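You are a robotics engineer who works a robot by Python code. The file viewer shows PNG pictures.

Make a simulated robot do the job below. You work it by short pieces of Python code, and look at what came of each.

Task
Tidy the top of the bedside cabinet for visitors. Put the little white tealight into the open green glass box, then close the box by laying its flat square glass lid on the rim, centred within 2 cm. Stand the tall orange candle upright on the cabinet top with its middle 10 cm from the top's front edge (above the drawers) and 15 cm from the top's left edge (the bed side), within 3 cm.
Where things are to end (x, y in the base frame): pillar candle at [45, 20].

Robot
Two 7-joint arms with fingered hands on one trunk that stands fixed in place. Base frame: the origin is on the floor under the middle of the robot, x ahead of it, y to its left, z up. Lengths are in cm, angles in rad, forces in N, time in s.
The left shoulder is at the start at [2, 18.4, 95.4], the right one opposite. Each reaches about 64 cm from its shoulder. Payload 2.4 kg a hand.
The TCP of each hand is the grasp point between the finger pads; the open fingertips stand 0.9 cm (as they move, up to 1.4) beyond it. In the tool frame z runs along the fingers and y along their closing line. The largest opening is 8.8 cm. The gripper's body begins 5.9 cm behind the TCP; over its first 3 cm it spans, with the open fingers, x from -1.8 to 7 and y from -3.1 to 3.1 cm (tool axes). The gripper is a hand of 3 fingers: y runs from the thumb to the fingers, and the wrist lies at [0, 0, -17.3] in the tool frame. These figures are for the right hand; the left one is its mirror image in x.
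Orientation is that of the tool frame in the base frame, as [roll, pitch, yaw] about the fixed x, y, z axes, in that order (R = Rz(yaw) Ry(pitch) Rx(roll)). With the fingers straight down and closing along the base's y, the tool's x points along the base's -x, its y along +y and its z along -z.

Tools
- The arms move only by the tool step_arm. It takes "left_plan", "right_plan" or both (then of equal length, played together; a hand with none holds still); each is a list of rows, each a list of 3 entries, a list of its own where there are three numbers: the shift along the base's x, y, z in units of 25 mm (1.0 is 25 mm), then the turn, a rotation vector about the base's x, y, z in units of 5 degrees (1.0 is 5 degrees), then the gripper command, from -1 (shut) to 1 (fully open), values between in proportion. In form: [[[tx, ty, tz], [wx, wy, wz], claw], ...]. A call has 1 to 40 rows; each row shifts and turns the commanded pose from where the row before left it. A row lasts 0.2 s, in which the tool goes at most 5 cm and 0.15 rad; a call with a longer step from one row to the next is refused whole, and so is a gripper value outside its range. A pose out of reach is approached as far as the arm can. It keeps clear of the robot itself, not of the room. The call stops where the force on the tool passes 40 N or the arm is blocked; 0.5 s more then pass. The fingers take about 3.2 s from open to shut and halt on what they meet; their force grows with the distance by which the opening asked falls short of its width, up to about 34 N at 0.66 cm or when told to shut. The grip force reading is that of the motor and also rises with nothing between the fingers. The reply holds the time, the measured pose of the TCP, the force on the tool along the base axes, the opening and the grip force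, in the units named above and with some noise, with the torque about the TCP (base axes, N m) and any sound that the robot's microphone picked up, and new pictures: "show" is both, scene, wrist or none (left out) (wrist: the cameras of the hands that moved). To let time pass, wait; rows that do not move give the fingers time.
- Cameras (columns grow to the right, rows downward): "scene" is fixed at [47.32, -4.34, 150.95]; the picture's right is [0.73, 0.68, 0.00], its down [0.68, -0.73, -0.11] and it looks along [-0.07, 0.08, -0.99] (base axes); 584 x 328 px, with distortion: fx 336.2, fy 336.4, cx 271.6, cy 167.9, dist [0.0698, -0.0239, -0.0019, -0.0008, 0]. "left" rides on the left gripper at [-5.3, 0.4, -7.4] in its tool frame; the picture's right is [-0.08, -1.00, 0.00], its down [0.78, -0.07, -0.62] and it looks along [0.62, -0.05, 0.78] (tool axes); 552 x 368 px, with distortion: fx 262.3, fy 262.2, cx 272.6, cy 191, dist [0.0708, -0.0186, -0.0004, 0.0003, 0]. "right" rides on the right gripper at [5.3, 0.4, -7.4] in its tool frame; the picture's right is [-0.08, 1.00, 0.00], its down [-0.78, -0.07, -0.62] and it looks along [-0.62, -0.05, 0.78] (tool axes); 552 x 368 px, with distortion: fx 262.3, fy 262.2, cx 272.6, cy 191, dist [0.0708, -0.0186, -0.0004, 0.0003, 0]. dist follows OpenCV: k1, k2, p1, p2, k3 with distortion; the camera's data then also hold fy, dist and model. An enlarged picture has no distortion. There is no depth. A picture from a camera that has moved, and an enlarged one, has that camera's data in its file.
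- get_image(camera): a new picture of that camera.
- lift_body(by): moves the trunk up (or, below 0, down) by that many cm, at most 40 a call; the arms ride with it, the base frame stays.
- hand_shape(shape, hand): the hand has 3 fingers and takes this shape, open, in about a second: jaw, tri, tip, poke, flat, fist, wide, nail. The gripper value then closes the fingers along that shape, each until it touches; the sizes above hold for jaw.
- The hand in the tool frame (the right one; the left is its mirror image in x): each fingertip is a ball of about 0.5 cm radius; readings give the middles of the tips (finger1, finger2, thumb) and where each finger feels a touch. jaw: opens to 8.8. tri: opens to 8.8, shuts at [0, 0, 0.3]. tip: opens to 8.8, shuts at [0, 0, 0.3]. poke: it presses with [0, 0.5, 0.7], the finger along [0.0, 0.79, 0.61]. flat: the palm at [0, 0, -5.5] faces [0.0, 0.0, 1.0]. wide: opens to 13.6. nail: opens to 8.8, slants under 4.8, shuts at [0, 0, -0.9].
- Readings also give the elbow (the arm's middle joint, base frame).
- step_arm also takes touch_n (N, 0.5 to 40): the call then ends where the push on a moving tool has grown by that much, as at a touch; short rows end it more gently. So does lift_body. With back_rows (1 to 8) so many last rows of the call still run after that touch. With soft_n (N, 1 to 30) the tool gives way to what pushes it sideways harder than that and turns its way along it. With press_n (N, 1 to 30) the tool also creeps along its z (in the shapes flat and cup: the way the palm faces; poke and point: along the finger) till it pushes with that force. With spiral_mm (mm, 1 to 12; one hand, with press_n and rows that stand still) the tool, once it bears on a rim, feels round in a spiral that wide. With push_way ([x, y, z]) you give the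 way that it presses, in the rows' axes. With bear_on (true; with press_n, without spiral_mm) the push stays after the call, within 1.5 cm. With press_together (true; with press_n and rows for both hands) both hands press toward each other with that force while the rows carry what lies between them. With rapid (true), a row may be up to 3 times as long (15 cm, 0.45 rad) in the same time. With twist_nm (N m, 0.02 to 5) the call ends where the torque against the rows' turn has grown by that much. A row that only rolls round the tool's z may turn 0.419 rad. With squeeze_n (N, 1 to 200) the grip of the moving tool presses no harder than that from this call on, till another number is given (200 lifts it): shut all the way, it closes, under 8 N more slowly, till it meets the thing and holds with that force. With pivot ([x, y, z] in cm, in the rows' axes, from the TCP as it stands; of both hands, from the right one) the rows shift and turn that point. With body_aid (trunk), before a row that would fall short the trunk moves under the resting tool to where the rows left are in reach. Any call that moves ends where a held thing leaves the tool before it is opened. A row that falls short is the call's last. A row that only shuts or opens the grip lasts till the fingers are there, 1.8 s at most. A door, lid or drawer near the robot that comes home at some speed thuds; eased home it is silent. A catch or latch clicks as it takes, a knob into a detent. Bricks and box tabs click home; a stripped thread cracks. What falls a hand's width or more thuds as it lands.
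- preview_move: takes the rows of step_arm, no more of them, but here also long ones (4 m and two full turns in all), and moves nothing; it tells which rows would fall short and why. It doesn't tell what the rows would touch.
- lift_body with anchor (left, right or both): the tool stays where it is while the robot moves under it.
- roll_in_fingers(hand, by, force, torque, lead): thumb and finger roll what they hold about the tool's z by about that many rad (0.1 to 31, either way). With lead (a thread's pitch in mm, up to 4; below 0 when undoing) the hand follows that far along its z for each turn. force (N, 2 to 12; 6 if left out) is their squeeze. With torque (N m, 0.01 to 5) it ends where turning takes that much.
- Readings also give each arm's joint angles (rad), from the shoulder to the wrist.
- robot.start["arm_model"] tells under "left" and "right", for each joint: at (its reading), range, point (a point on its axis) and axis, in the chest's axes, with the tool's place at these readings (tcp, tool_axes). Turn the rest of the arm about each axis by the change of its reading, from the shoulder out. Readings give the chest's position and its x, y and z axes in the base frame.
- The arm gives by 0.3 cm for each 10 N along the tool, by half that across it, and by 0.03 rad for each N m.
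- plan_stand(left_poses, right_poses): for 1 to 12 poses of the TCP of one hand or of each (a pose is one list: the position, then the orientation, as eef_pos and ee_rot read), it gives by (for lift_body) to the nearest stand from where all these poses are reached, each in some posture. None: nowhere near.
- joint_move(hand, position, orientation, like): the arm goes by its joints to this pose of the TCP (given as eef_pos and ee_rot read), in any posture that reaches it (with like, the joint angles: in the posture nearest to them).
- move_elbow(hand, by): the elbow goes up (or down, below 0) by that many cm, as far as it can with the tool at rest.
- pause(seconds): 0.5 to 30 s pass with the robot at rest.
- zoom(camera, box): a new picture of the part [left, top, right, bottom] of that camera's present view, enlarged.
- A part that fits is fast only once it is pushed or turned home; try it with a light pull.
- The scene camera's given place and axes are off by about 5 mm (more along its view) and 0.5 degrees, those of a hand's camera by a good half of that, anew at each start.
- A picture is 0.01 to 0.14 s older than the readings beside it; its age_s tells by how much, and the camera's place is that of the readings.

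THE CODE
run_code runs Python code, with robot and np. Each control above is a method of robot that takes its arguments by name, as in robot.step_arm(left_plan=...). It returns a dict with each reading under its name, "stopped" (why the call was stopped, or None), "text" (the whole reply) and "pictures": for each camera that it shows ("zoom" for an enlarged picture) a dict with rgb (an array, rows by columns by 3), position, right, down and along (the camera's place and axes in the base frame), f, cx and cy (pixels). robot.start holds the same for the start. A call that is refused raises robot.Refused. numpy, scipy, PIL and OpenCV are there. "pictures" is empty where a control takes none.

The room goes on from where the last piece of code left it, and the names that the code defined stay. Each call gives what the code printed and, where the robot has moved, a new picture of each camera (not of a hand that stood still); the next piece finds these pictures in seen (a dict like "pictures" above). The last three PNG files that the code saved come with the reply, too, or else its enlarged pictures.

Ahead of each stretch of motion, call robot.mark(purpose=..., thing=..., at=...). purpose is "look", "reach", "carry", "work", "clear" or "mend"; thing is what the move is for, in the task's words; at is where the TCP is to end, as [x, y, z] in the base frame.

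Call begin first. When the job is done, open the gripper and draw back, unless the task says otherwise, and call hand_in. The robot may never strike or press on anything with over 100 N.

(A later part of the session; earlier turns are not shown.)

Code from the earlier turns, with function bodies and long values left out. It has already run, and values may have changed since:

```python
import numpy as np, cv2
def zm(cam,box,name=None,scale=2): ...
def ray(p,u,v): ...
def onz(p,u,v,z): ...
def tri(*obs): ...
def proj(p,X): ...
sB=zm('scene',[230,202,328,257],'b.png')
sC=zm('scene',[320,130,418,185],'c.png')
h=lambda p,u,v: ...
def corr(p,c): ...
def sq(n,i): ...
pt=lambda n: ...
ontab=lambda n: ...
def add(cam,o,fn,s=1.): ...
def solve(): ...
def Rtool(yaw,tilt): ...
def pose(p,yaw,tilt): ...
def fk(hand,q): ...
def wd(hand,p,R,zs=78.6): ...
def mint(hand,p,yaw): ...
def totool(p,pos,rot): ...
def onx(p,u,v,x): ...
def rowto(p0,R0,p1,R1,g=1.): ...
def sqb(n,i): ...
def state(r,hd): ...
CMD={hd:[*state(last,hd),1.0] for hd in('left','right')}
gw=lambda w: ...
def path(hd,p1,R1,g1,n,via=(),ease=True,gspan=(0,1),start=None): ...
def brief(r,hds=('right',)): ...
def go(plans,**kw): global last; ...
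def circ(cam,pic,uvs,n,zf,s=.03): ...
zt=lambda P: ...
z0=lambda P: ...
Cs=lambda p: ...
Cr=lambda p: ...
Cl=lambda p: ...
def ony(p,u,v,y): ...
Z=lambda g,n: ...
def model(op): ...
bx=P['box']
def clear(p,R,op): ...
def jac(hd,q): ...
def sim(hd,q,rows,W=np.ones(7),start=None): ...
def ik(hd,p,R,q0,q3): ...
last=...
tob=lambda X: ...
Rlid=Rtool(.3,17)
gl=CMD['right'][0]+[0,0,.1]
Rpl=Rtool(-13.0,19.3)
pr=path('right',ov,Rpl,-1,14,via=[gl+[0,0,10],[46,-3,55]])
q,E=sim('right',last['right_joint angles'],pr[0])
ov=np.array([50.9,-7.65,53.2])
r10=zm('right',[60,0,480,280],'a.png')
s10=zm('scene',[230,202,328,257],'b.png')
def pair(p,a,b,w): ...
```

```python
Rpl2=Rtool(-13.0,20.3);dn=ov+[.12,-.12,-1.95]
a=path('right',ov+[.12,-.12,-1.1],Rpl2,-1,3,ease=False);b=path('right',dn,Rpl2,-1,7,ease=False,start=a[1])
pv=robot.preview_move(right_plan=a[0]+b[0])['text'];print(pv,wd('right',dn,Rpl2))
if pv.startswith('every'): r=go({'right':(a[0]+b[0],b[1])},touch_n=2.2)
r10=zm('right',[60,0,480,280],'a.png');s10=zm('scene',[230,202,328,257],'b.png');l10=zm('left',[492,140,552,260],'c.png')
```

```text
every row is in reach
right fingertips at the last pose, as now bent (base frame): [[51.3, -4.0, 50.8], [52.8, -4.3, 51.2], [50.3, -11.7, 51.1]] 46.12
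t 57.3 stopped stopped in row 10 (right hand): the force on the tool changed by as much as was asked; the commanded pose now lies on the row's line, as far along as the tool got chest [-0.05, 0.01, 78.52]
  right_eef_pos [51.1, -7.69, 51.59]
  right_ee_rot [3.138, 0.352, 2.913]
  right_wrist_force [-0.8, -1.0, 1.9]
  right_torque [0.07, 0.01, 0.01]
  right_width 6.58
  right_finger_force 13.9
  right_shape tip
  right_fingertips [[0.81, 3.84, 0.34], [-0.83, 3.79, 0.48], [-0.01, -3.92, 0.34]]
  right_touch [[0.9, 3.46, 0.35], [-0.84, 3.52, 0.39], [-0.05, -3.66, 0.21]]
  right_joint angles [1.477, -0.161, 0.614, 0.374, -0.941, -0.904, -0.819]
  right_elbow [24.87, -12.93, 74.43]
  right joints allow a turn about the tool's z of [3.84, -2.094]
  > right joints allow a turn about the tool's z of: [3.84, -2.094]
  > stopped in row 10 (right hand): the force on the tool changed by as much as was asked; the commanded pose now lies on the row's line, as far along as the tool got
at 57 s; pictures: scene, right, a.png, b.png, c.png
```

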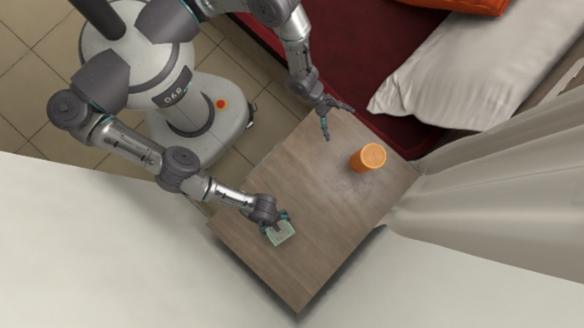

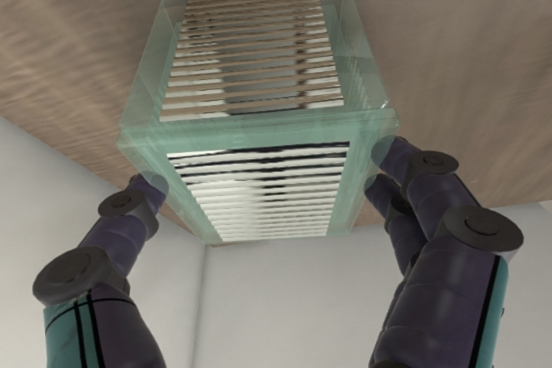

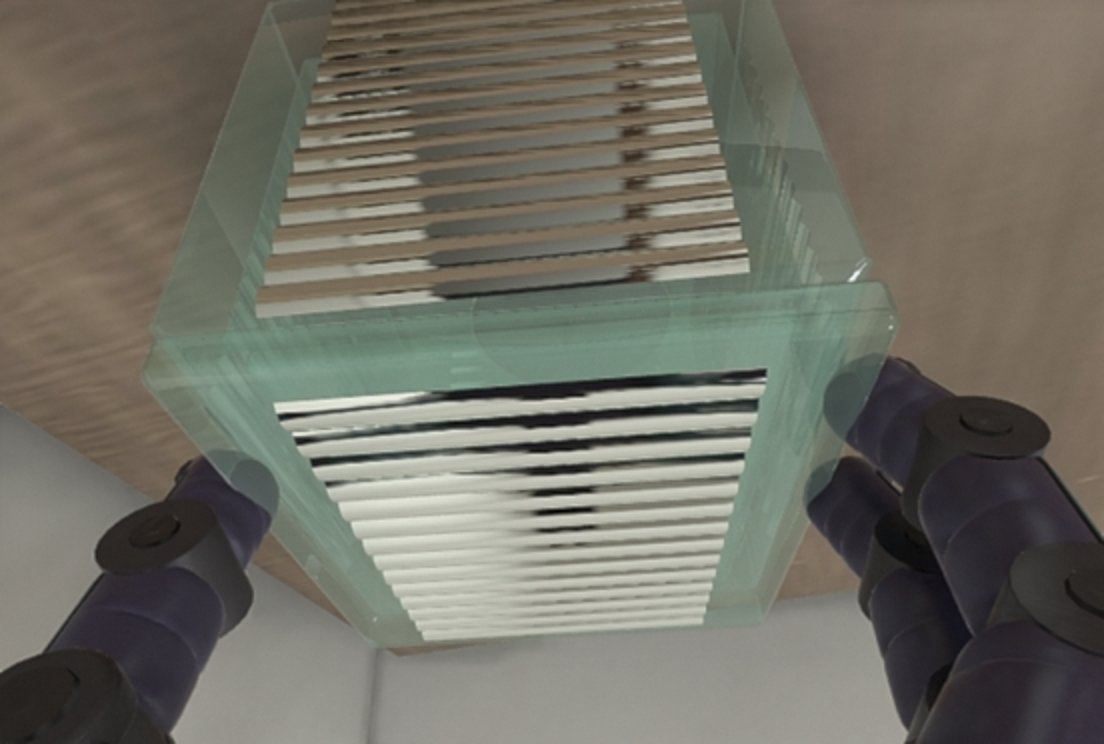

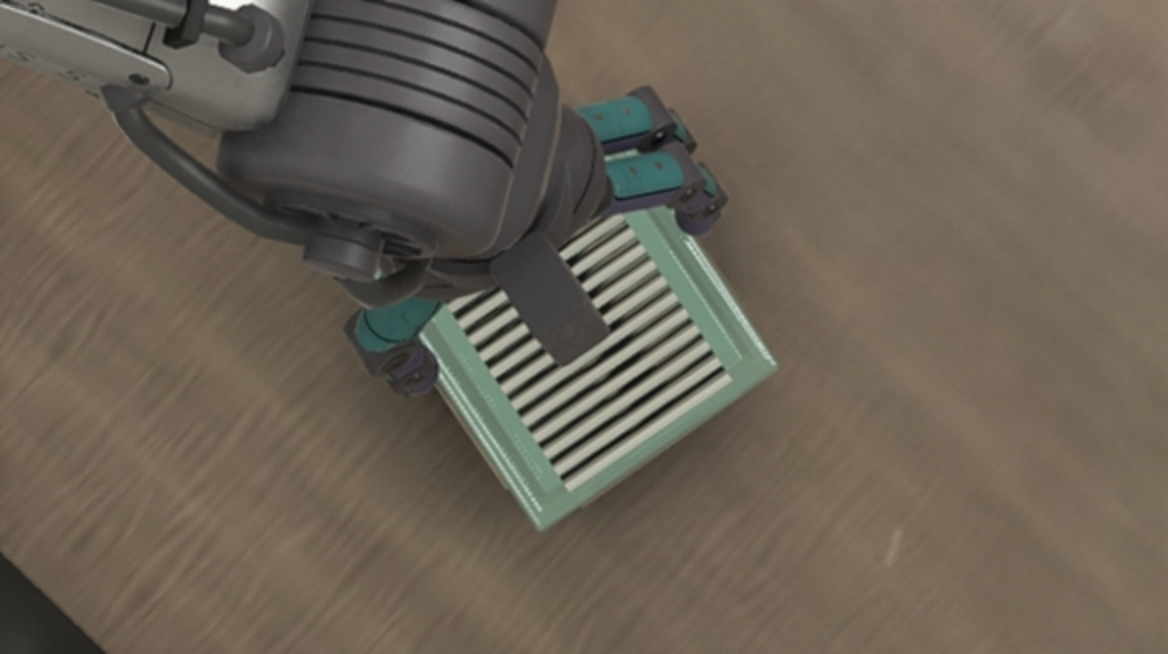

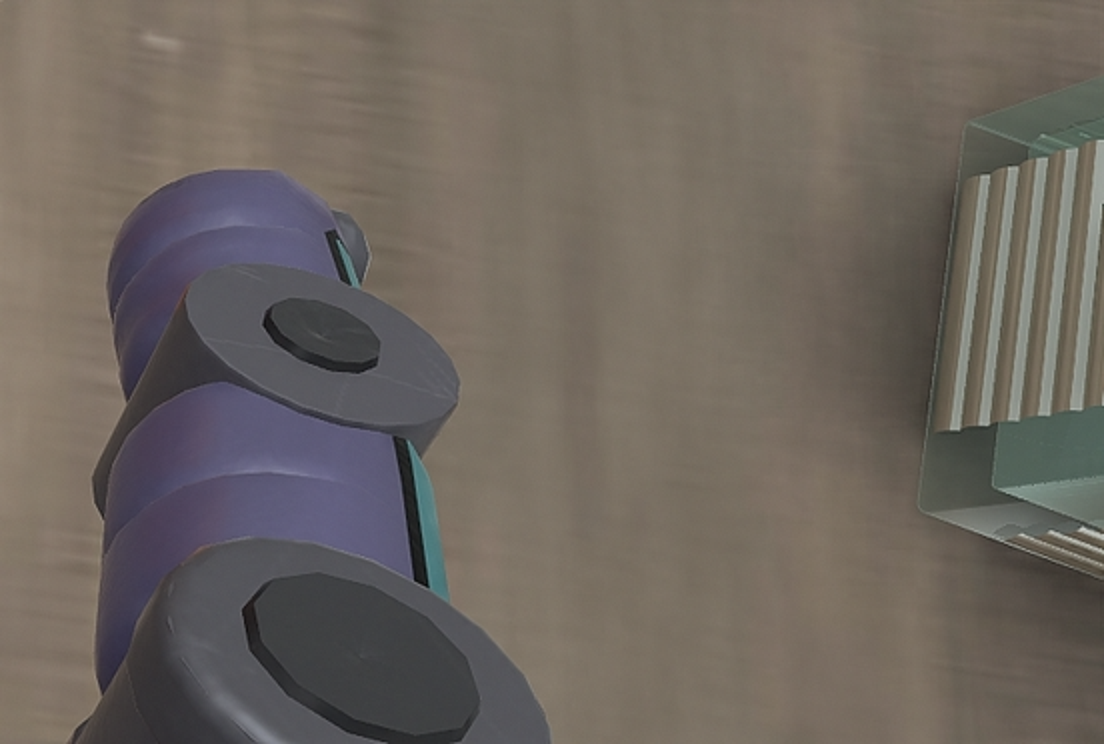

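```python
sC2=zm('scene',[320,130,418,185])
ca=onz(*h(Cs(sC),637.5,308),59.1);print(ca,np.linalg.norm(onz(*h(Cs(sC),483,308),59)-onz(*h(Cs(sC),792,308),59)),np.abs(sC2['rgb'][60:270,160:410].astype(int)-sC['rgb'][60:270,160:410]).mean())
CMD['right'][1]=Rpl2
robot.mark(purpose='clear',thing='flat square glass lid',at=[43,-2.5,60])
r=go({'right':(Z(1,1),[CMD['right'][0],Rpl2,1.])})
Rc_=Rtool(6,62);zc=Rc_.as_matrix()[:,2];gc=np.array([ca[0],ca[1],55.2])-.1*zc
pr=path('right',[43,-2.5,60],Rtool(0,10),1,12,via=[CMD['right'][0]+[-1.5,.3,8]])
pl=path('left',gc-6*zc,Rc_,1,12)
q,E=sim('right',last['right_joint angles'],pr[0]);print(E[:,1].round(1))
pv=robot.preview_move(left_plan=pl[0],right_plan=pr[0])['text'];print(pv)
if pv.startswith('every') and r['right_width']>8.4 and E[:,1].min()>-18: r=go({'left':pl,'right':pr})
s11=zm('scene',[230,202,328,257],'a.png');s12=zm('scene',[300,110,418,185],'b.png')
```

```text
[57.68772354 24.49799183 59.1       ] 7.1349759492213325 1.388126984126984
t 58.7 stopped None chest [-0.04, 0.02, 78.52]
  right_eef_pos [50.99, -7.86, 51.45]
  right_ee_rot [3.14, 0.352, 2.913]
  right_wrist_force [-1.0, 0.3, -0.5]
  right_mean force [0.22, -0.13, 0.68]
  right_torque [-0.01, 0.02, 0.0]
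  right_width 8.79
  right_finger_force 0.1
  right_shape tip
  right_fingertips [[0.78, 4.99, 0.45], [-0.76, 4.92, 0.4], [0.01, -5.1, 0.3]]
  right_joint angles [1.489, -0.154, 0.609, 0.403, -0.946, -0.894, -0.801]
  right_elbow [25.19, -13.41, 74.57]
  right joints allow a turn about the tool's z of [3.84, -2.094]
  > right joints allow a turn about the tool's z of: [3.84, -2.094]
[-13.8 -14.3 -14.7 -15.2 -15.5 -15.8 -16.  -16.  -16.  -15.9 -15.8 -15.7]
every row is in reach
left fingertips at the last pose, as now bent (base frame): [[52.4, 28.8, 58.6], [51.6, 28.7, 57.2], [52.9, 18.9, 57.9]]
right fingertips at the last pose, as now bent (base frame): [[42.2, 2.4, 59.3], [43.8, 2.3, 59.5], [43.0, -7.7, 59.5]]
t 62.1 stopped None chest [-0.05, 0.01, 78.52]
  left_eef_pos [52.2, 23.92, 58.22]
  left_ee_rot [3.138, 1.077, -3.048]
  left_wrist_force [-0.5, -0.5, 0.0]
  left_torque [-0.02, 0.02, -0.02]
  left_width 8.8
  left_finger_force 0.0
  left_shape jaw
  left_fingertips [[-0.78, 4.92, 0.37], [0.77, 4.92, 0.43], [0.02, -4.99, 0.33]]
  left_joint angles [1.953, 0.23, 0.101, 1.497, 0.03, 0.62, 1.349]
  left_elbow [24.35, 23.58, 84.8]
  left joints allow a turn about the tool's z of [5.585, -3.84]
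  right_eef_pos [42.93, -2.62, 59.83]
  right_ee_rot [-3.14, 0.175, 3.135]
  right_wrist_force [0.5, 0.0, 0.3]
  right_torque [-0.02, 0.0, -0.03]
  right_width 8.78
  right_finger_force 0.1
  right_shape tip
  right_fingertips [[0.75, 4.86, 0.26], [-0.84, 4.93, 0.4], [0.01, -5.1, 0.3]]
  right_joint angles [1.993, -0.056, 0.684, 1.182, -0.869, -0.915, -0.695]
  right_elbow [24.39, -15.48, 86.34]
  right joints allow a turn about the tool's z of [4.189, -2.443]
  > left joints allow a turn about the tool's z of: [5.585, -3.84]
  > right joints allow a turn about the tool's z of: [4.189, -2.443]
at 62 s; pictures: scene, right, left, a.png, b.png
```

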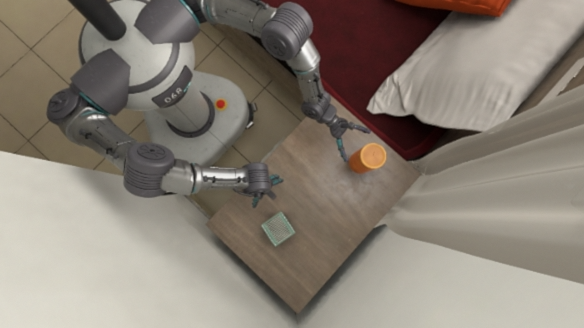

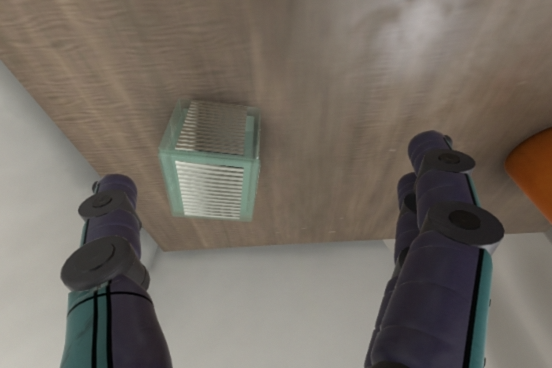

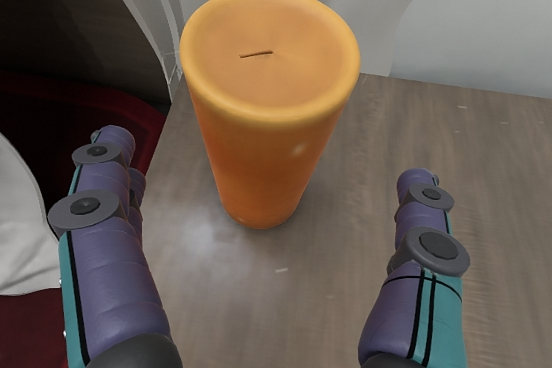

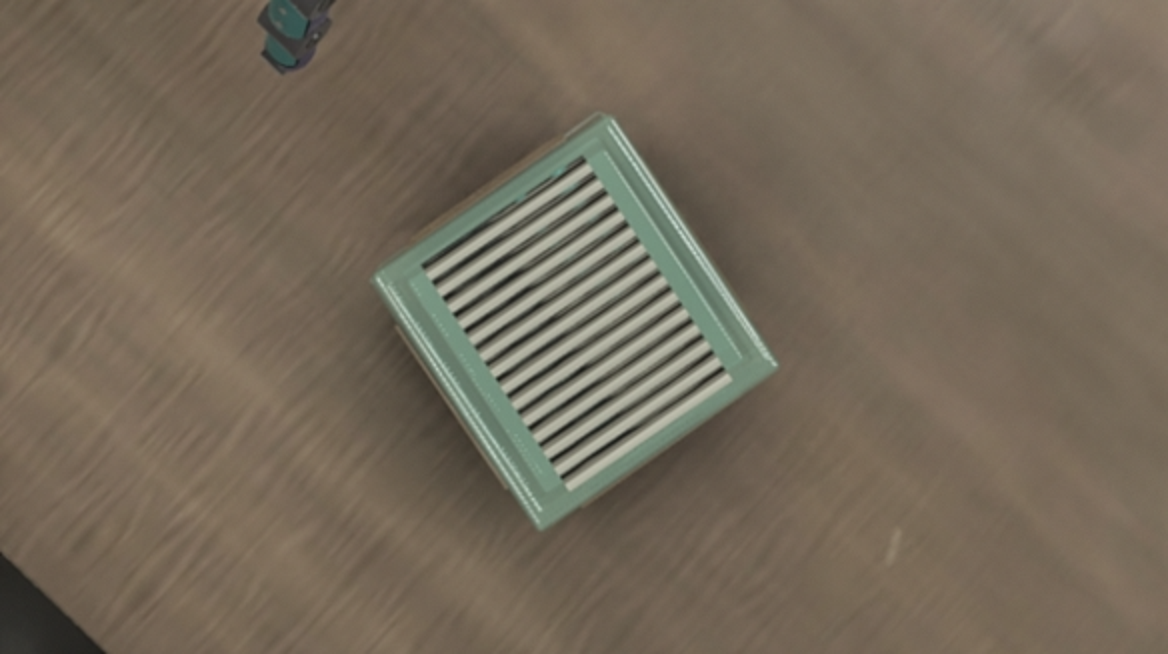

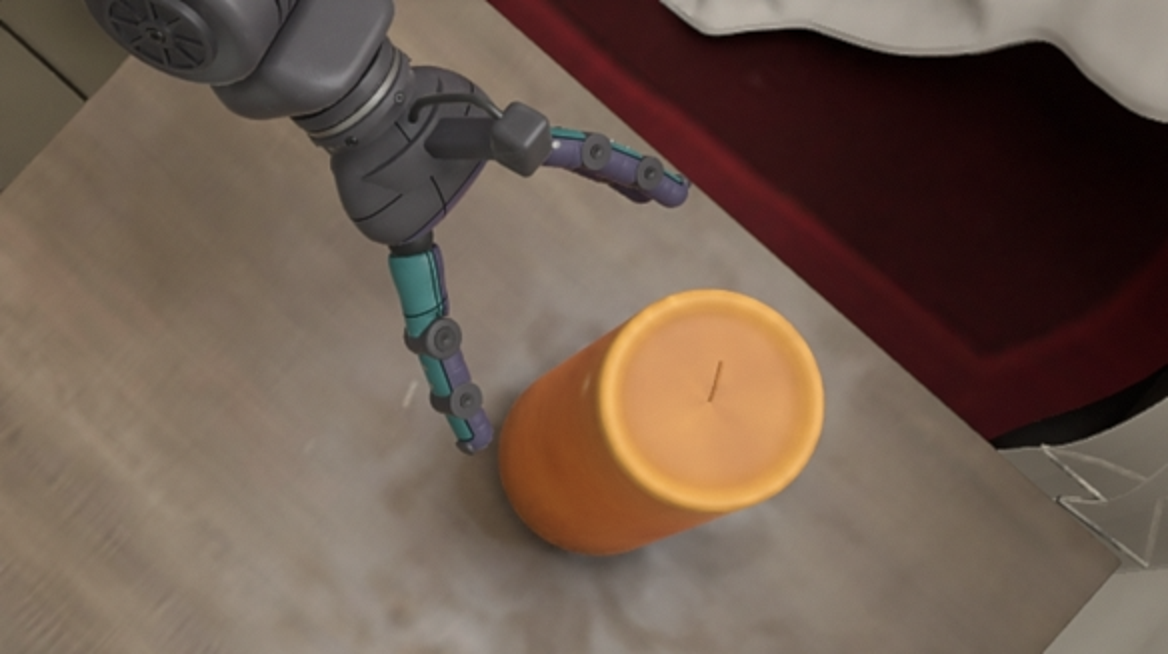

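```python
print(tri((Cl(seen['left']),272,52),h(Cs(s12),710,400)),tri((Cl(seen['left']),240,56),h(Cs(s12),721,362)))
gc=gc+[.1,0,0]
robot.mark(purpose='reach',thing='tall orange candle',at=[float(v) for v in gc])
r=go({'left':path('left',gc,Rc_,1,7)},touch_n=2.5)
s12=zm('scene',[300,110,418,185],'b.png')
```

```text
(array([57.72, 24.66, 58.69]), [0.03, 0.03]) (array([57.17, 25.84, 58.71]), [0.06, 0.06])
t 65.0 stopped None chest [-0.04, 0.02, 78.52]
  left_eef_pos [57.52, 24.41, 55.3]
  left_ee_rot [3.14, 1.072, -3.046]
  left_wrist_force [-0.7, -0.1, -0.8]
  left_torque [0.01, -0.01, -0.02]
  left_width 8.8
  left_finger_force 0.1
  left_shape jaw
  left_fingertips [[-0.78, 4.92, 0.37], [0.77, 4.92, 0.43], [0.02, -4.99, 0.33]]
  left_joint angles [1.665, 0.185, 0.147, 0.946, 0.04, 0.351, 1.354]
  left_elbow [25.93, 22.64, 78.1]
  left joints allow a turn about the tool's z of [6.283, -4.014]
  > left joints allow a turn about the tool's z of: [6.283, -4.014]
at 65 s; pictures: scene, left, b.png
```

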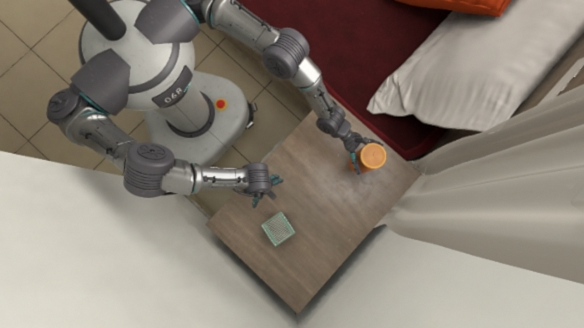

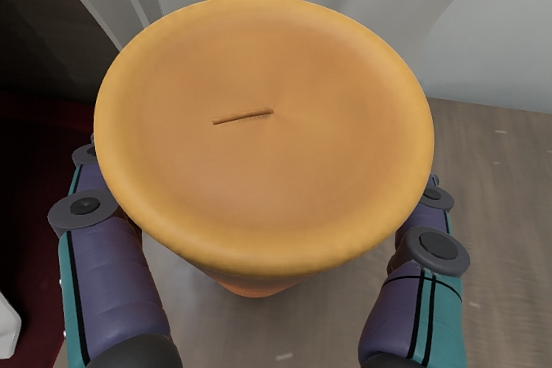

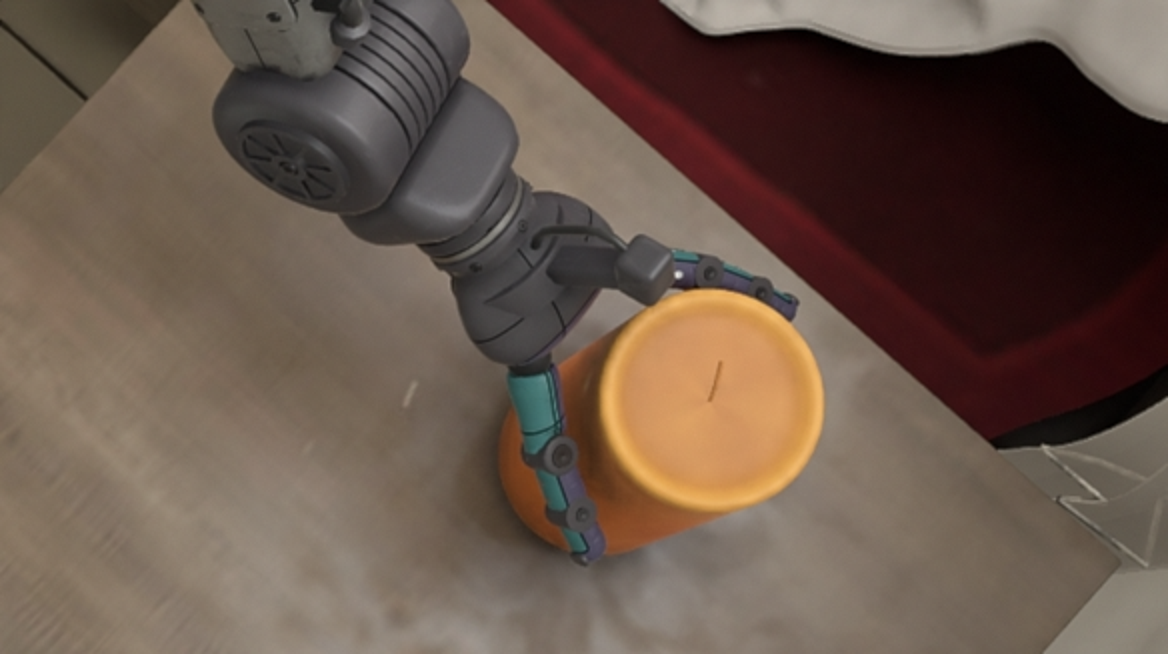

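```python
gc=gc+[.12,.17,0]
r=go({'left':(path('left',gc,Rc_,1,1)[0]+Z(-1,2),[gc,Rc_,-1])},squeeze_n=24)
s12=zm('scene',[300,110,418,185],'b.png');stc=last
```

```text
t 67.0 stopped None chest [-0.04, 0.01, 78.52]
  left_eef_pos [57.78, 24.62, 55.4]
  left_ee_rot [3.136, 1.073, -3.047]
  left_wrist_force [0.5, 0.4, 0.2]
  left_mean force [0.73, 0.82, -0.07]
  left_torque [0.0, 0.03, 0.04]
  left_width 6.45
  left_finger_force 23.7
  left_shape jaw
  left_fingertips [[-0.77, 3.77, 0.38], [0.75, 3.93, 0.36], [0.12, -3.81, 0.29]]
  left_touch [[-0.71, 3.59, 0.4], [0.81, 3.59, 0.4], [-0.01, -3.4, 0.05]]
  left_joint angles [1.662, 0.19, 0.148, 0.934, 0.035, 0.342, 1.354]
  left_elbow [25.63, 22.6, 78.18]
  left joints allow a turn about the tool's z of [6.283, -4.014]
  > left joints allow a turn about the tool's z of: [6.283, -4.014]
at 67 s; pictures: scene, left, b.png
```

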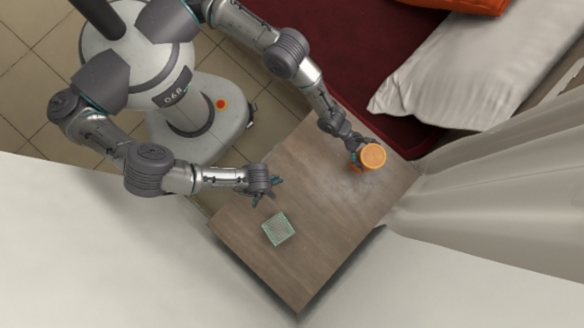

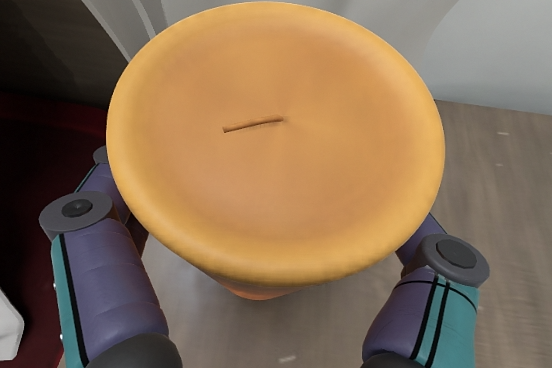

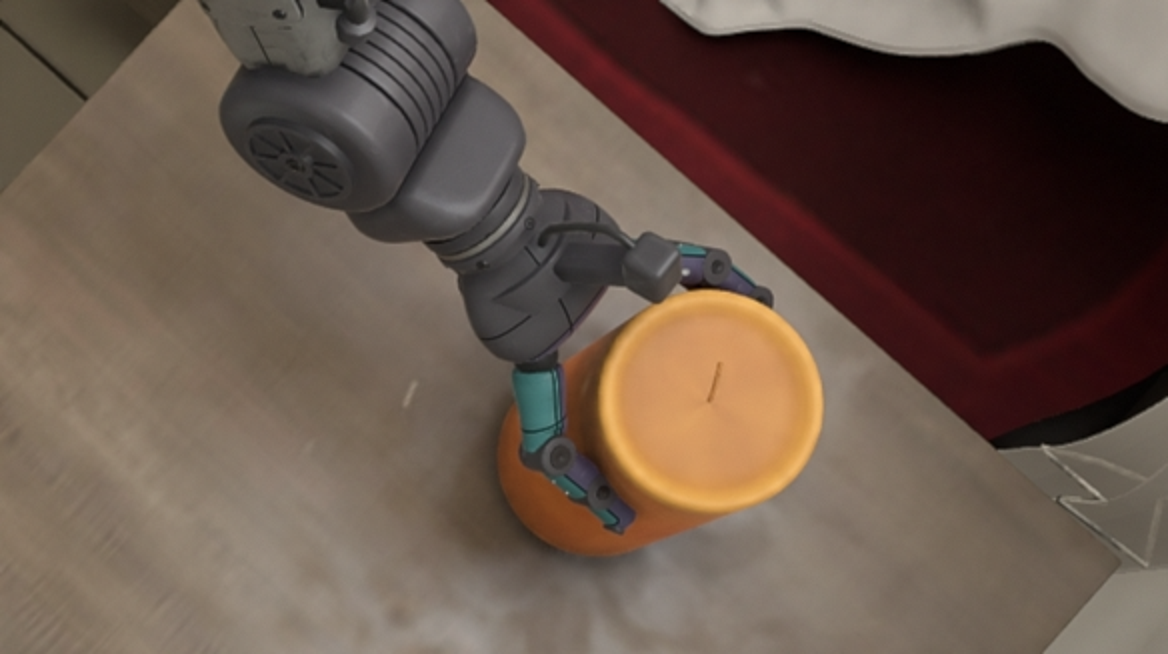

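```python
end=gc+[45.1-57.71,19.9-24.58,0]
robot.mark(purpose='carry',thing='tall orange candle',at=[float(v) for v in end])
pl=path('left',end+[0,0,1.1],Rc_,-1,16,via=[gc+[0,0,3.8],end+[1,.4,3.5]])
pv=robot.preview_move(left_plan=pl[0]+[[[0,0,-.6],[0,0,0],-1]])['text'];print(pv)
if pv.startswith('every'):
    r=go({'left':pl})
    if not r['stopped'] and r['left_width']>6 and r['left_wrist_force'][2]<-2:
        r=go({'left':path('left',end+[0,0,-.25],Rc_,-1,8,ease=False)},touch_n=4)
s12=zm('scene',[270,95,388,170],'b.png')
```

```text
every row is in reach
left fingertips at the last pose, as now bent (base frame): [[45.4, 23.8, 55.4], [44.6, 23.8, 54.0], [45.7, 16.2, 54.7]]
t 70.7 stopped None chest [-0.02, 0.02, 78.52]
  left_eef_pos [44.91, 19.96, 56.48]
  left_ee_rot [3.138, 1.073, -3.047]
  left_wrist_force [-0.8, 0.2, -4.5]
  left_torque [0.0, 0.01, 0.0]
  left_width 6.42
  left_finger_force 23.9
  left_shape jaw
  left_fingertips [[-0.77, 3.77, 0.38], [0.78, 3.78, 0.43], [0.12, -3.81, 0.29]]
  left_touch [[-0.73, 3.65, 0.32], [0.87, 3.58, 0.36], [-0.05, -3.46, 0.13]]
  left_joint angles [2.002, 0.145, 0.113, 1.904, 0.108, 0.984, 1.372]
  left_elbow [24.56, 21.71, 86.01]
  left joints allow a turn about the tool's z of [5.061, -3.665]
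  > left joints allow a turn about the tool's z of: [5.061, -3.665]
t 73.0 stopped stopped in row 8 (left hand): the force on the tool changed by as much as was asked; the commanded pose now lies on the row's line, as far along as the tool got chest [-0.03, 0.02, 78.52]
  left_eef_pos [44.97, 19.94, 55.35]
  left_ee_rot [3.138, 1.073, -3.047]
  left_wrist_force [1.5, 0.7, -0.9]
  left_torque [0.02, -0.01, -0.01]
  left_width 6.42
  left_finger_force 23.6
  left_shape jaw
  left_fingertips [[-0.77, 3.77, 0.38], [0.78, 3.78, 0.43], [0.12, -3.81, 0.29]]
  left_touch [[-0.76, 3.61, 0.33], [0.79, 3.63, 0.41], [-0.05, -3.55, 0.06]]
  left_joint angles [1.957, 0.145, 0.117, 1.868, 0.101, 0.993, 1.374]
  left_elbow [24.76, 21.54, 85.19]
  left joints allow a turn about the tool's z of [5.061, -3.665]
  > left joints allow a turn about the tool's z of: [5.061, -3.665]
  > stopped in row 8 (left hand): the force on the tool changed by as much as was asked; the commanded pose now lies on the row's line, as far along as the tool got
at 73 s; pictures: scene, left, b.png
```

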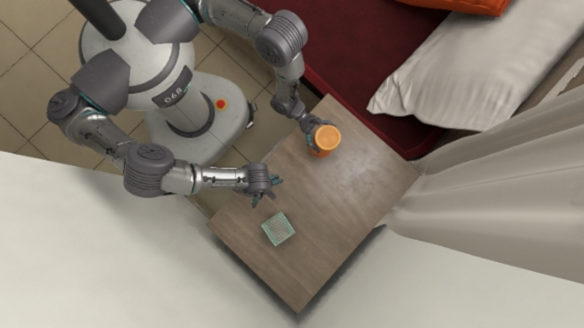

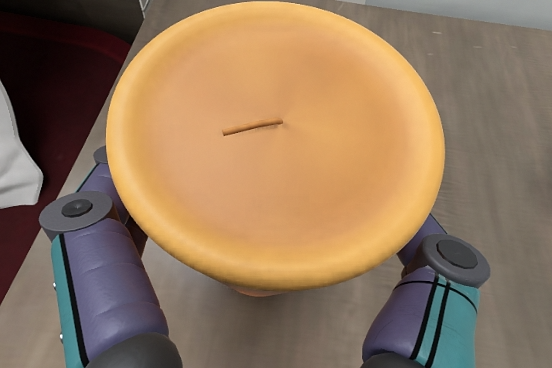

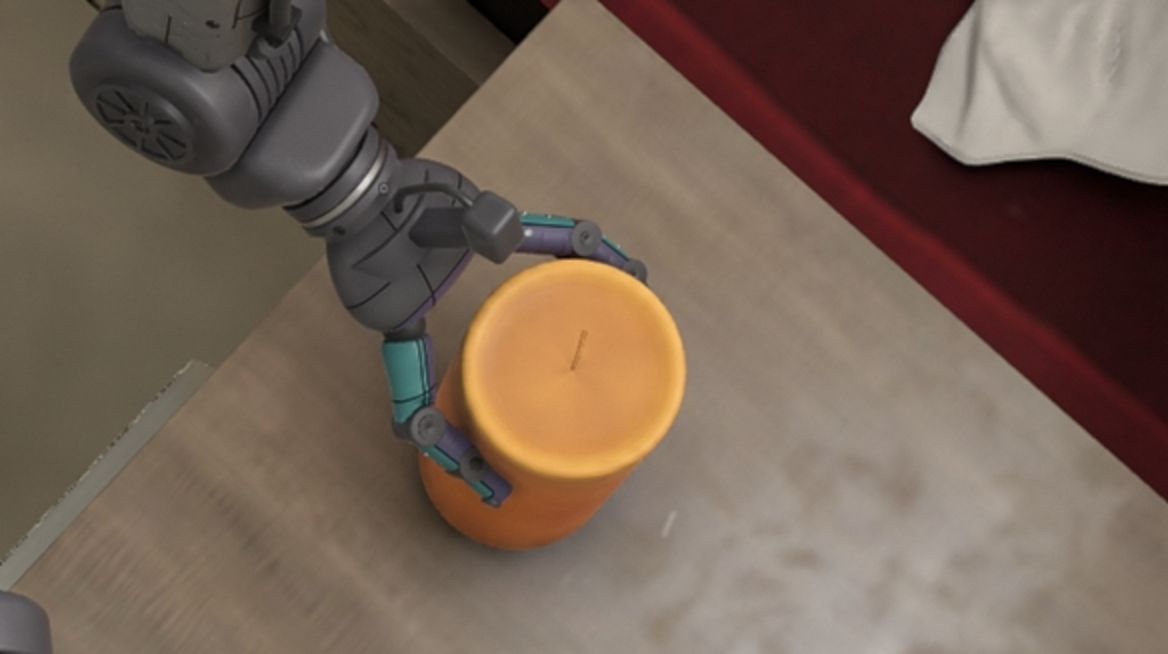

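```python
CMD['left'][1]=Rc_;p0=CMD['left'][0].copy();fin=np.array([35.5,19.2,65])
robot.mark(purpose='clear',thing='tall orange candle',at=[float(v) for v in fin])
r=go({'left':(Z(1,1),[p0,Rc_,1.])})
pl=path('left',fin,Rtool(5,35),1,12,via=[p0-8*zc])
pv=robot.preview_move(left_plan=pl[0])['text'];print(pv)
if pv.startswith('every') and r['left_width']>8.4: r=go({'left':pl})
s13=zm('scene',[270,85,388,170],'a.png');r13=zm('right',[130,85,300,235],'b.png')
```

```text
t 75.4 stopped None chest [-0.04, 0.02, 78.52]
  left_eef_pos [45.05, 19.96, 55.11]
  left_ee_rot [3.138, 1.073, -3.047]
  left_wrist_force [0.4, 0.2, -0.2]
  left_mean force [0.53, -0.11, -0.38]
  left_torque [0.01, -0.02, 0.0]
  left_width 8.82
  left_finger_force 0.1
  left_shape jaw
  left_fingertips [[-0.87, 4.95, 0.47], [0.76, 4.91, 0.46], [-0.08, -4.96, 0.35]]
  left_joint angles [1.948, 0.145, 0.119, 1.862, 0.099, 0.997, 1.374]
  left_elbow [25.22, 21.3, 84.71]
  left joints allow a turn about the tool's z of [5.061, -3.665]
  > left joints allow a turn about the tool's z of: [5.061, -3.665]
every row is in reach
left fingertips at the last pose, as now bent (base frame): [[36.0, 24.1, 65.0], [34.7, 24.0, 64.1], [36.2, 14.2, 64.6]]
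t 78.2 stopped None chest [-0.04, 0.01, 78.52]
  left_eef_pos [35.51, 19.11, 64.58]
  left_ee_rot [-3.138, 0.605, -3.055]
  left_wrist_force [-0.2, -0.1, 0.2]
  left_torque [0.02, 0.03, 0.01]
  left_width 8.82
  left_finger_force 0.0
  left_shape jaw
  left_fingertips [[-0.87, 4.95, 0.47], [0.76, 4.91, 0.46], [-0.08, -4.96, 0.35]]
  left_joint angles [2.663, 0.047, 0.031, 2.299, 0.386, 0.26, 1.239]
  left_elbow [15.18, 19.84, 98.36]
  left joints allow a turn about the tool's z of [5.76, -2.967]
  > left joints allow a turn about the tool's z of: [5.76, -2.967]
at 78 s; pictures: scene, left, a.png, b.png
```

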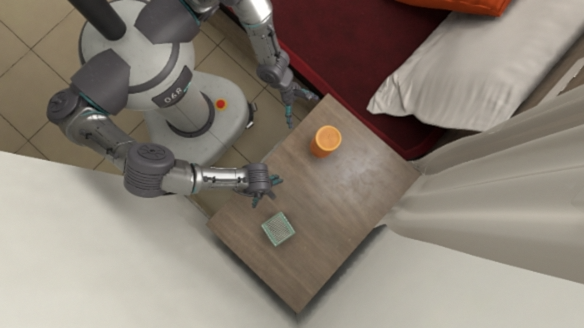

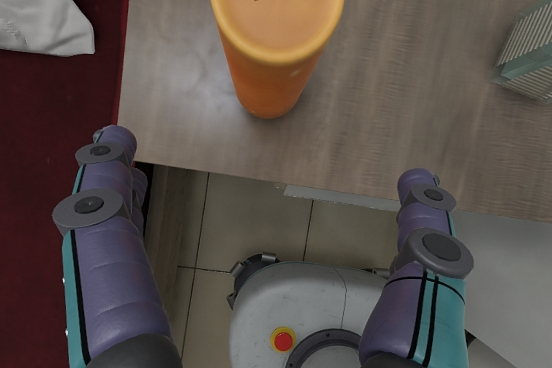

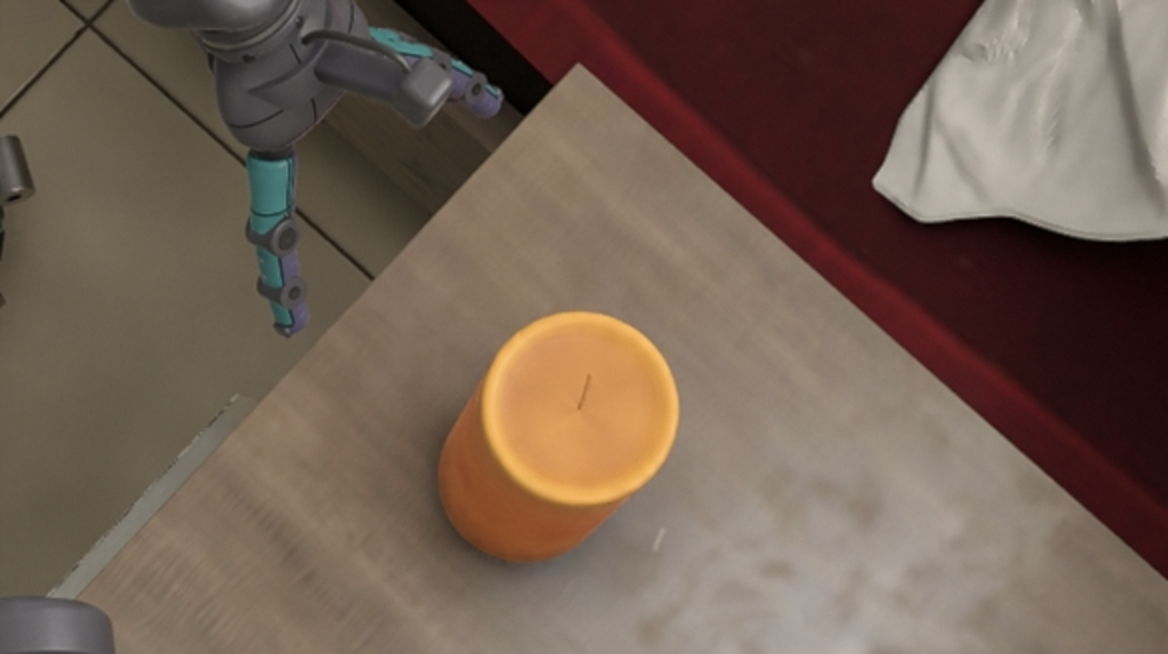

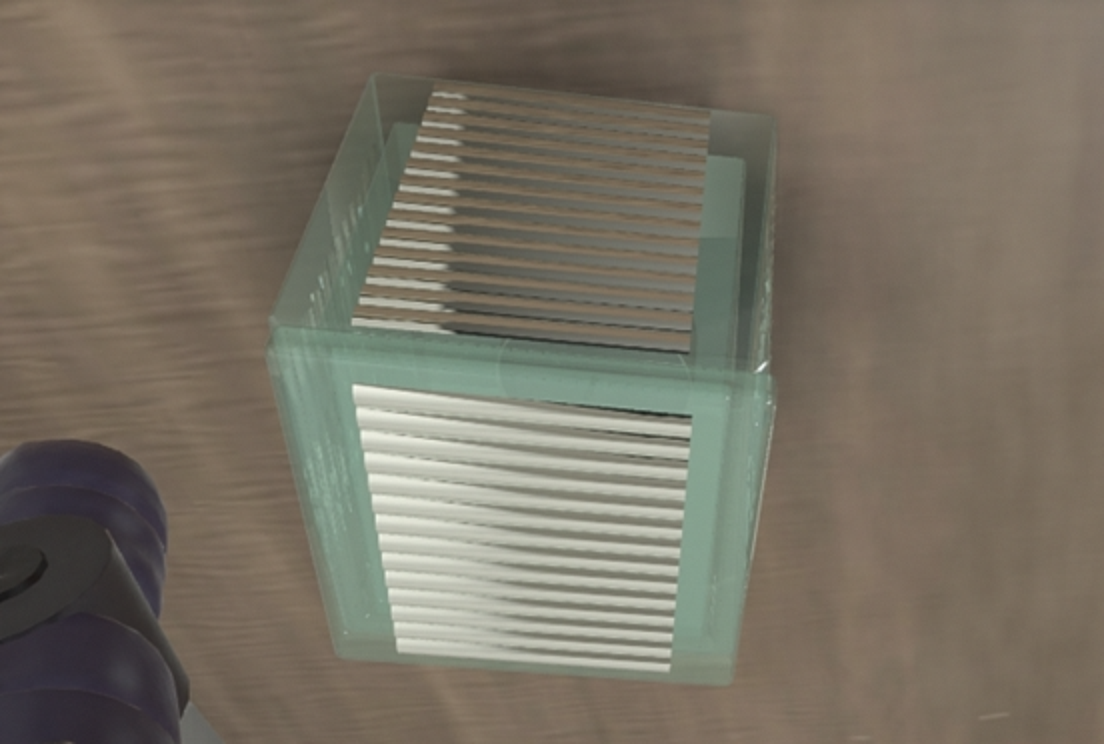

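```python
c=onz(*h(Cs(s13),580,408),59.0);k=onz(*h(Cs(s13),579,62),44.48)
print('candle',c.round(2),'from front',round(c[0]-k[0],2),'from left',round(k[1]-c[1],2))
print('lid offset',np.mean([tob(onz(*h(Cs(s11),*uv),51.7)) for uv in[(610,115),(373,278),(541,531),(778,365)]],0).round(2))
```

```text
candle [45.36 19.9  59.  ] from front 10.17 from left 14.88
lid offset [0.02 0.07 0.56]
at 78 s; pictures: none, as the robot has not moved
```

Request:
hand_in()

```text
Handed in.
```

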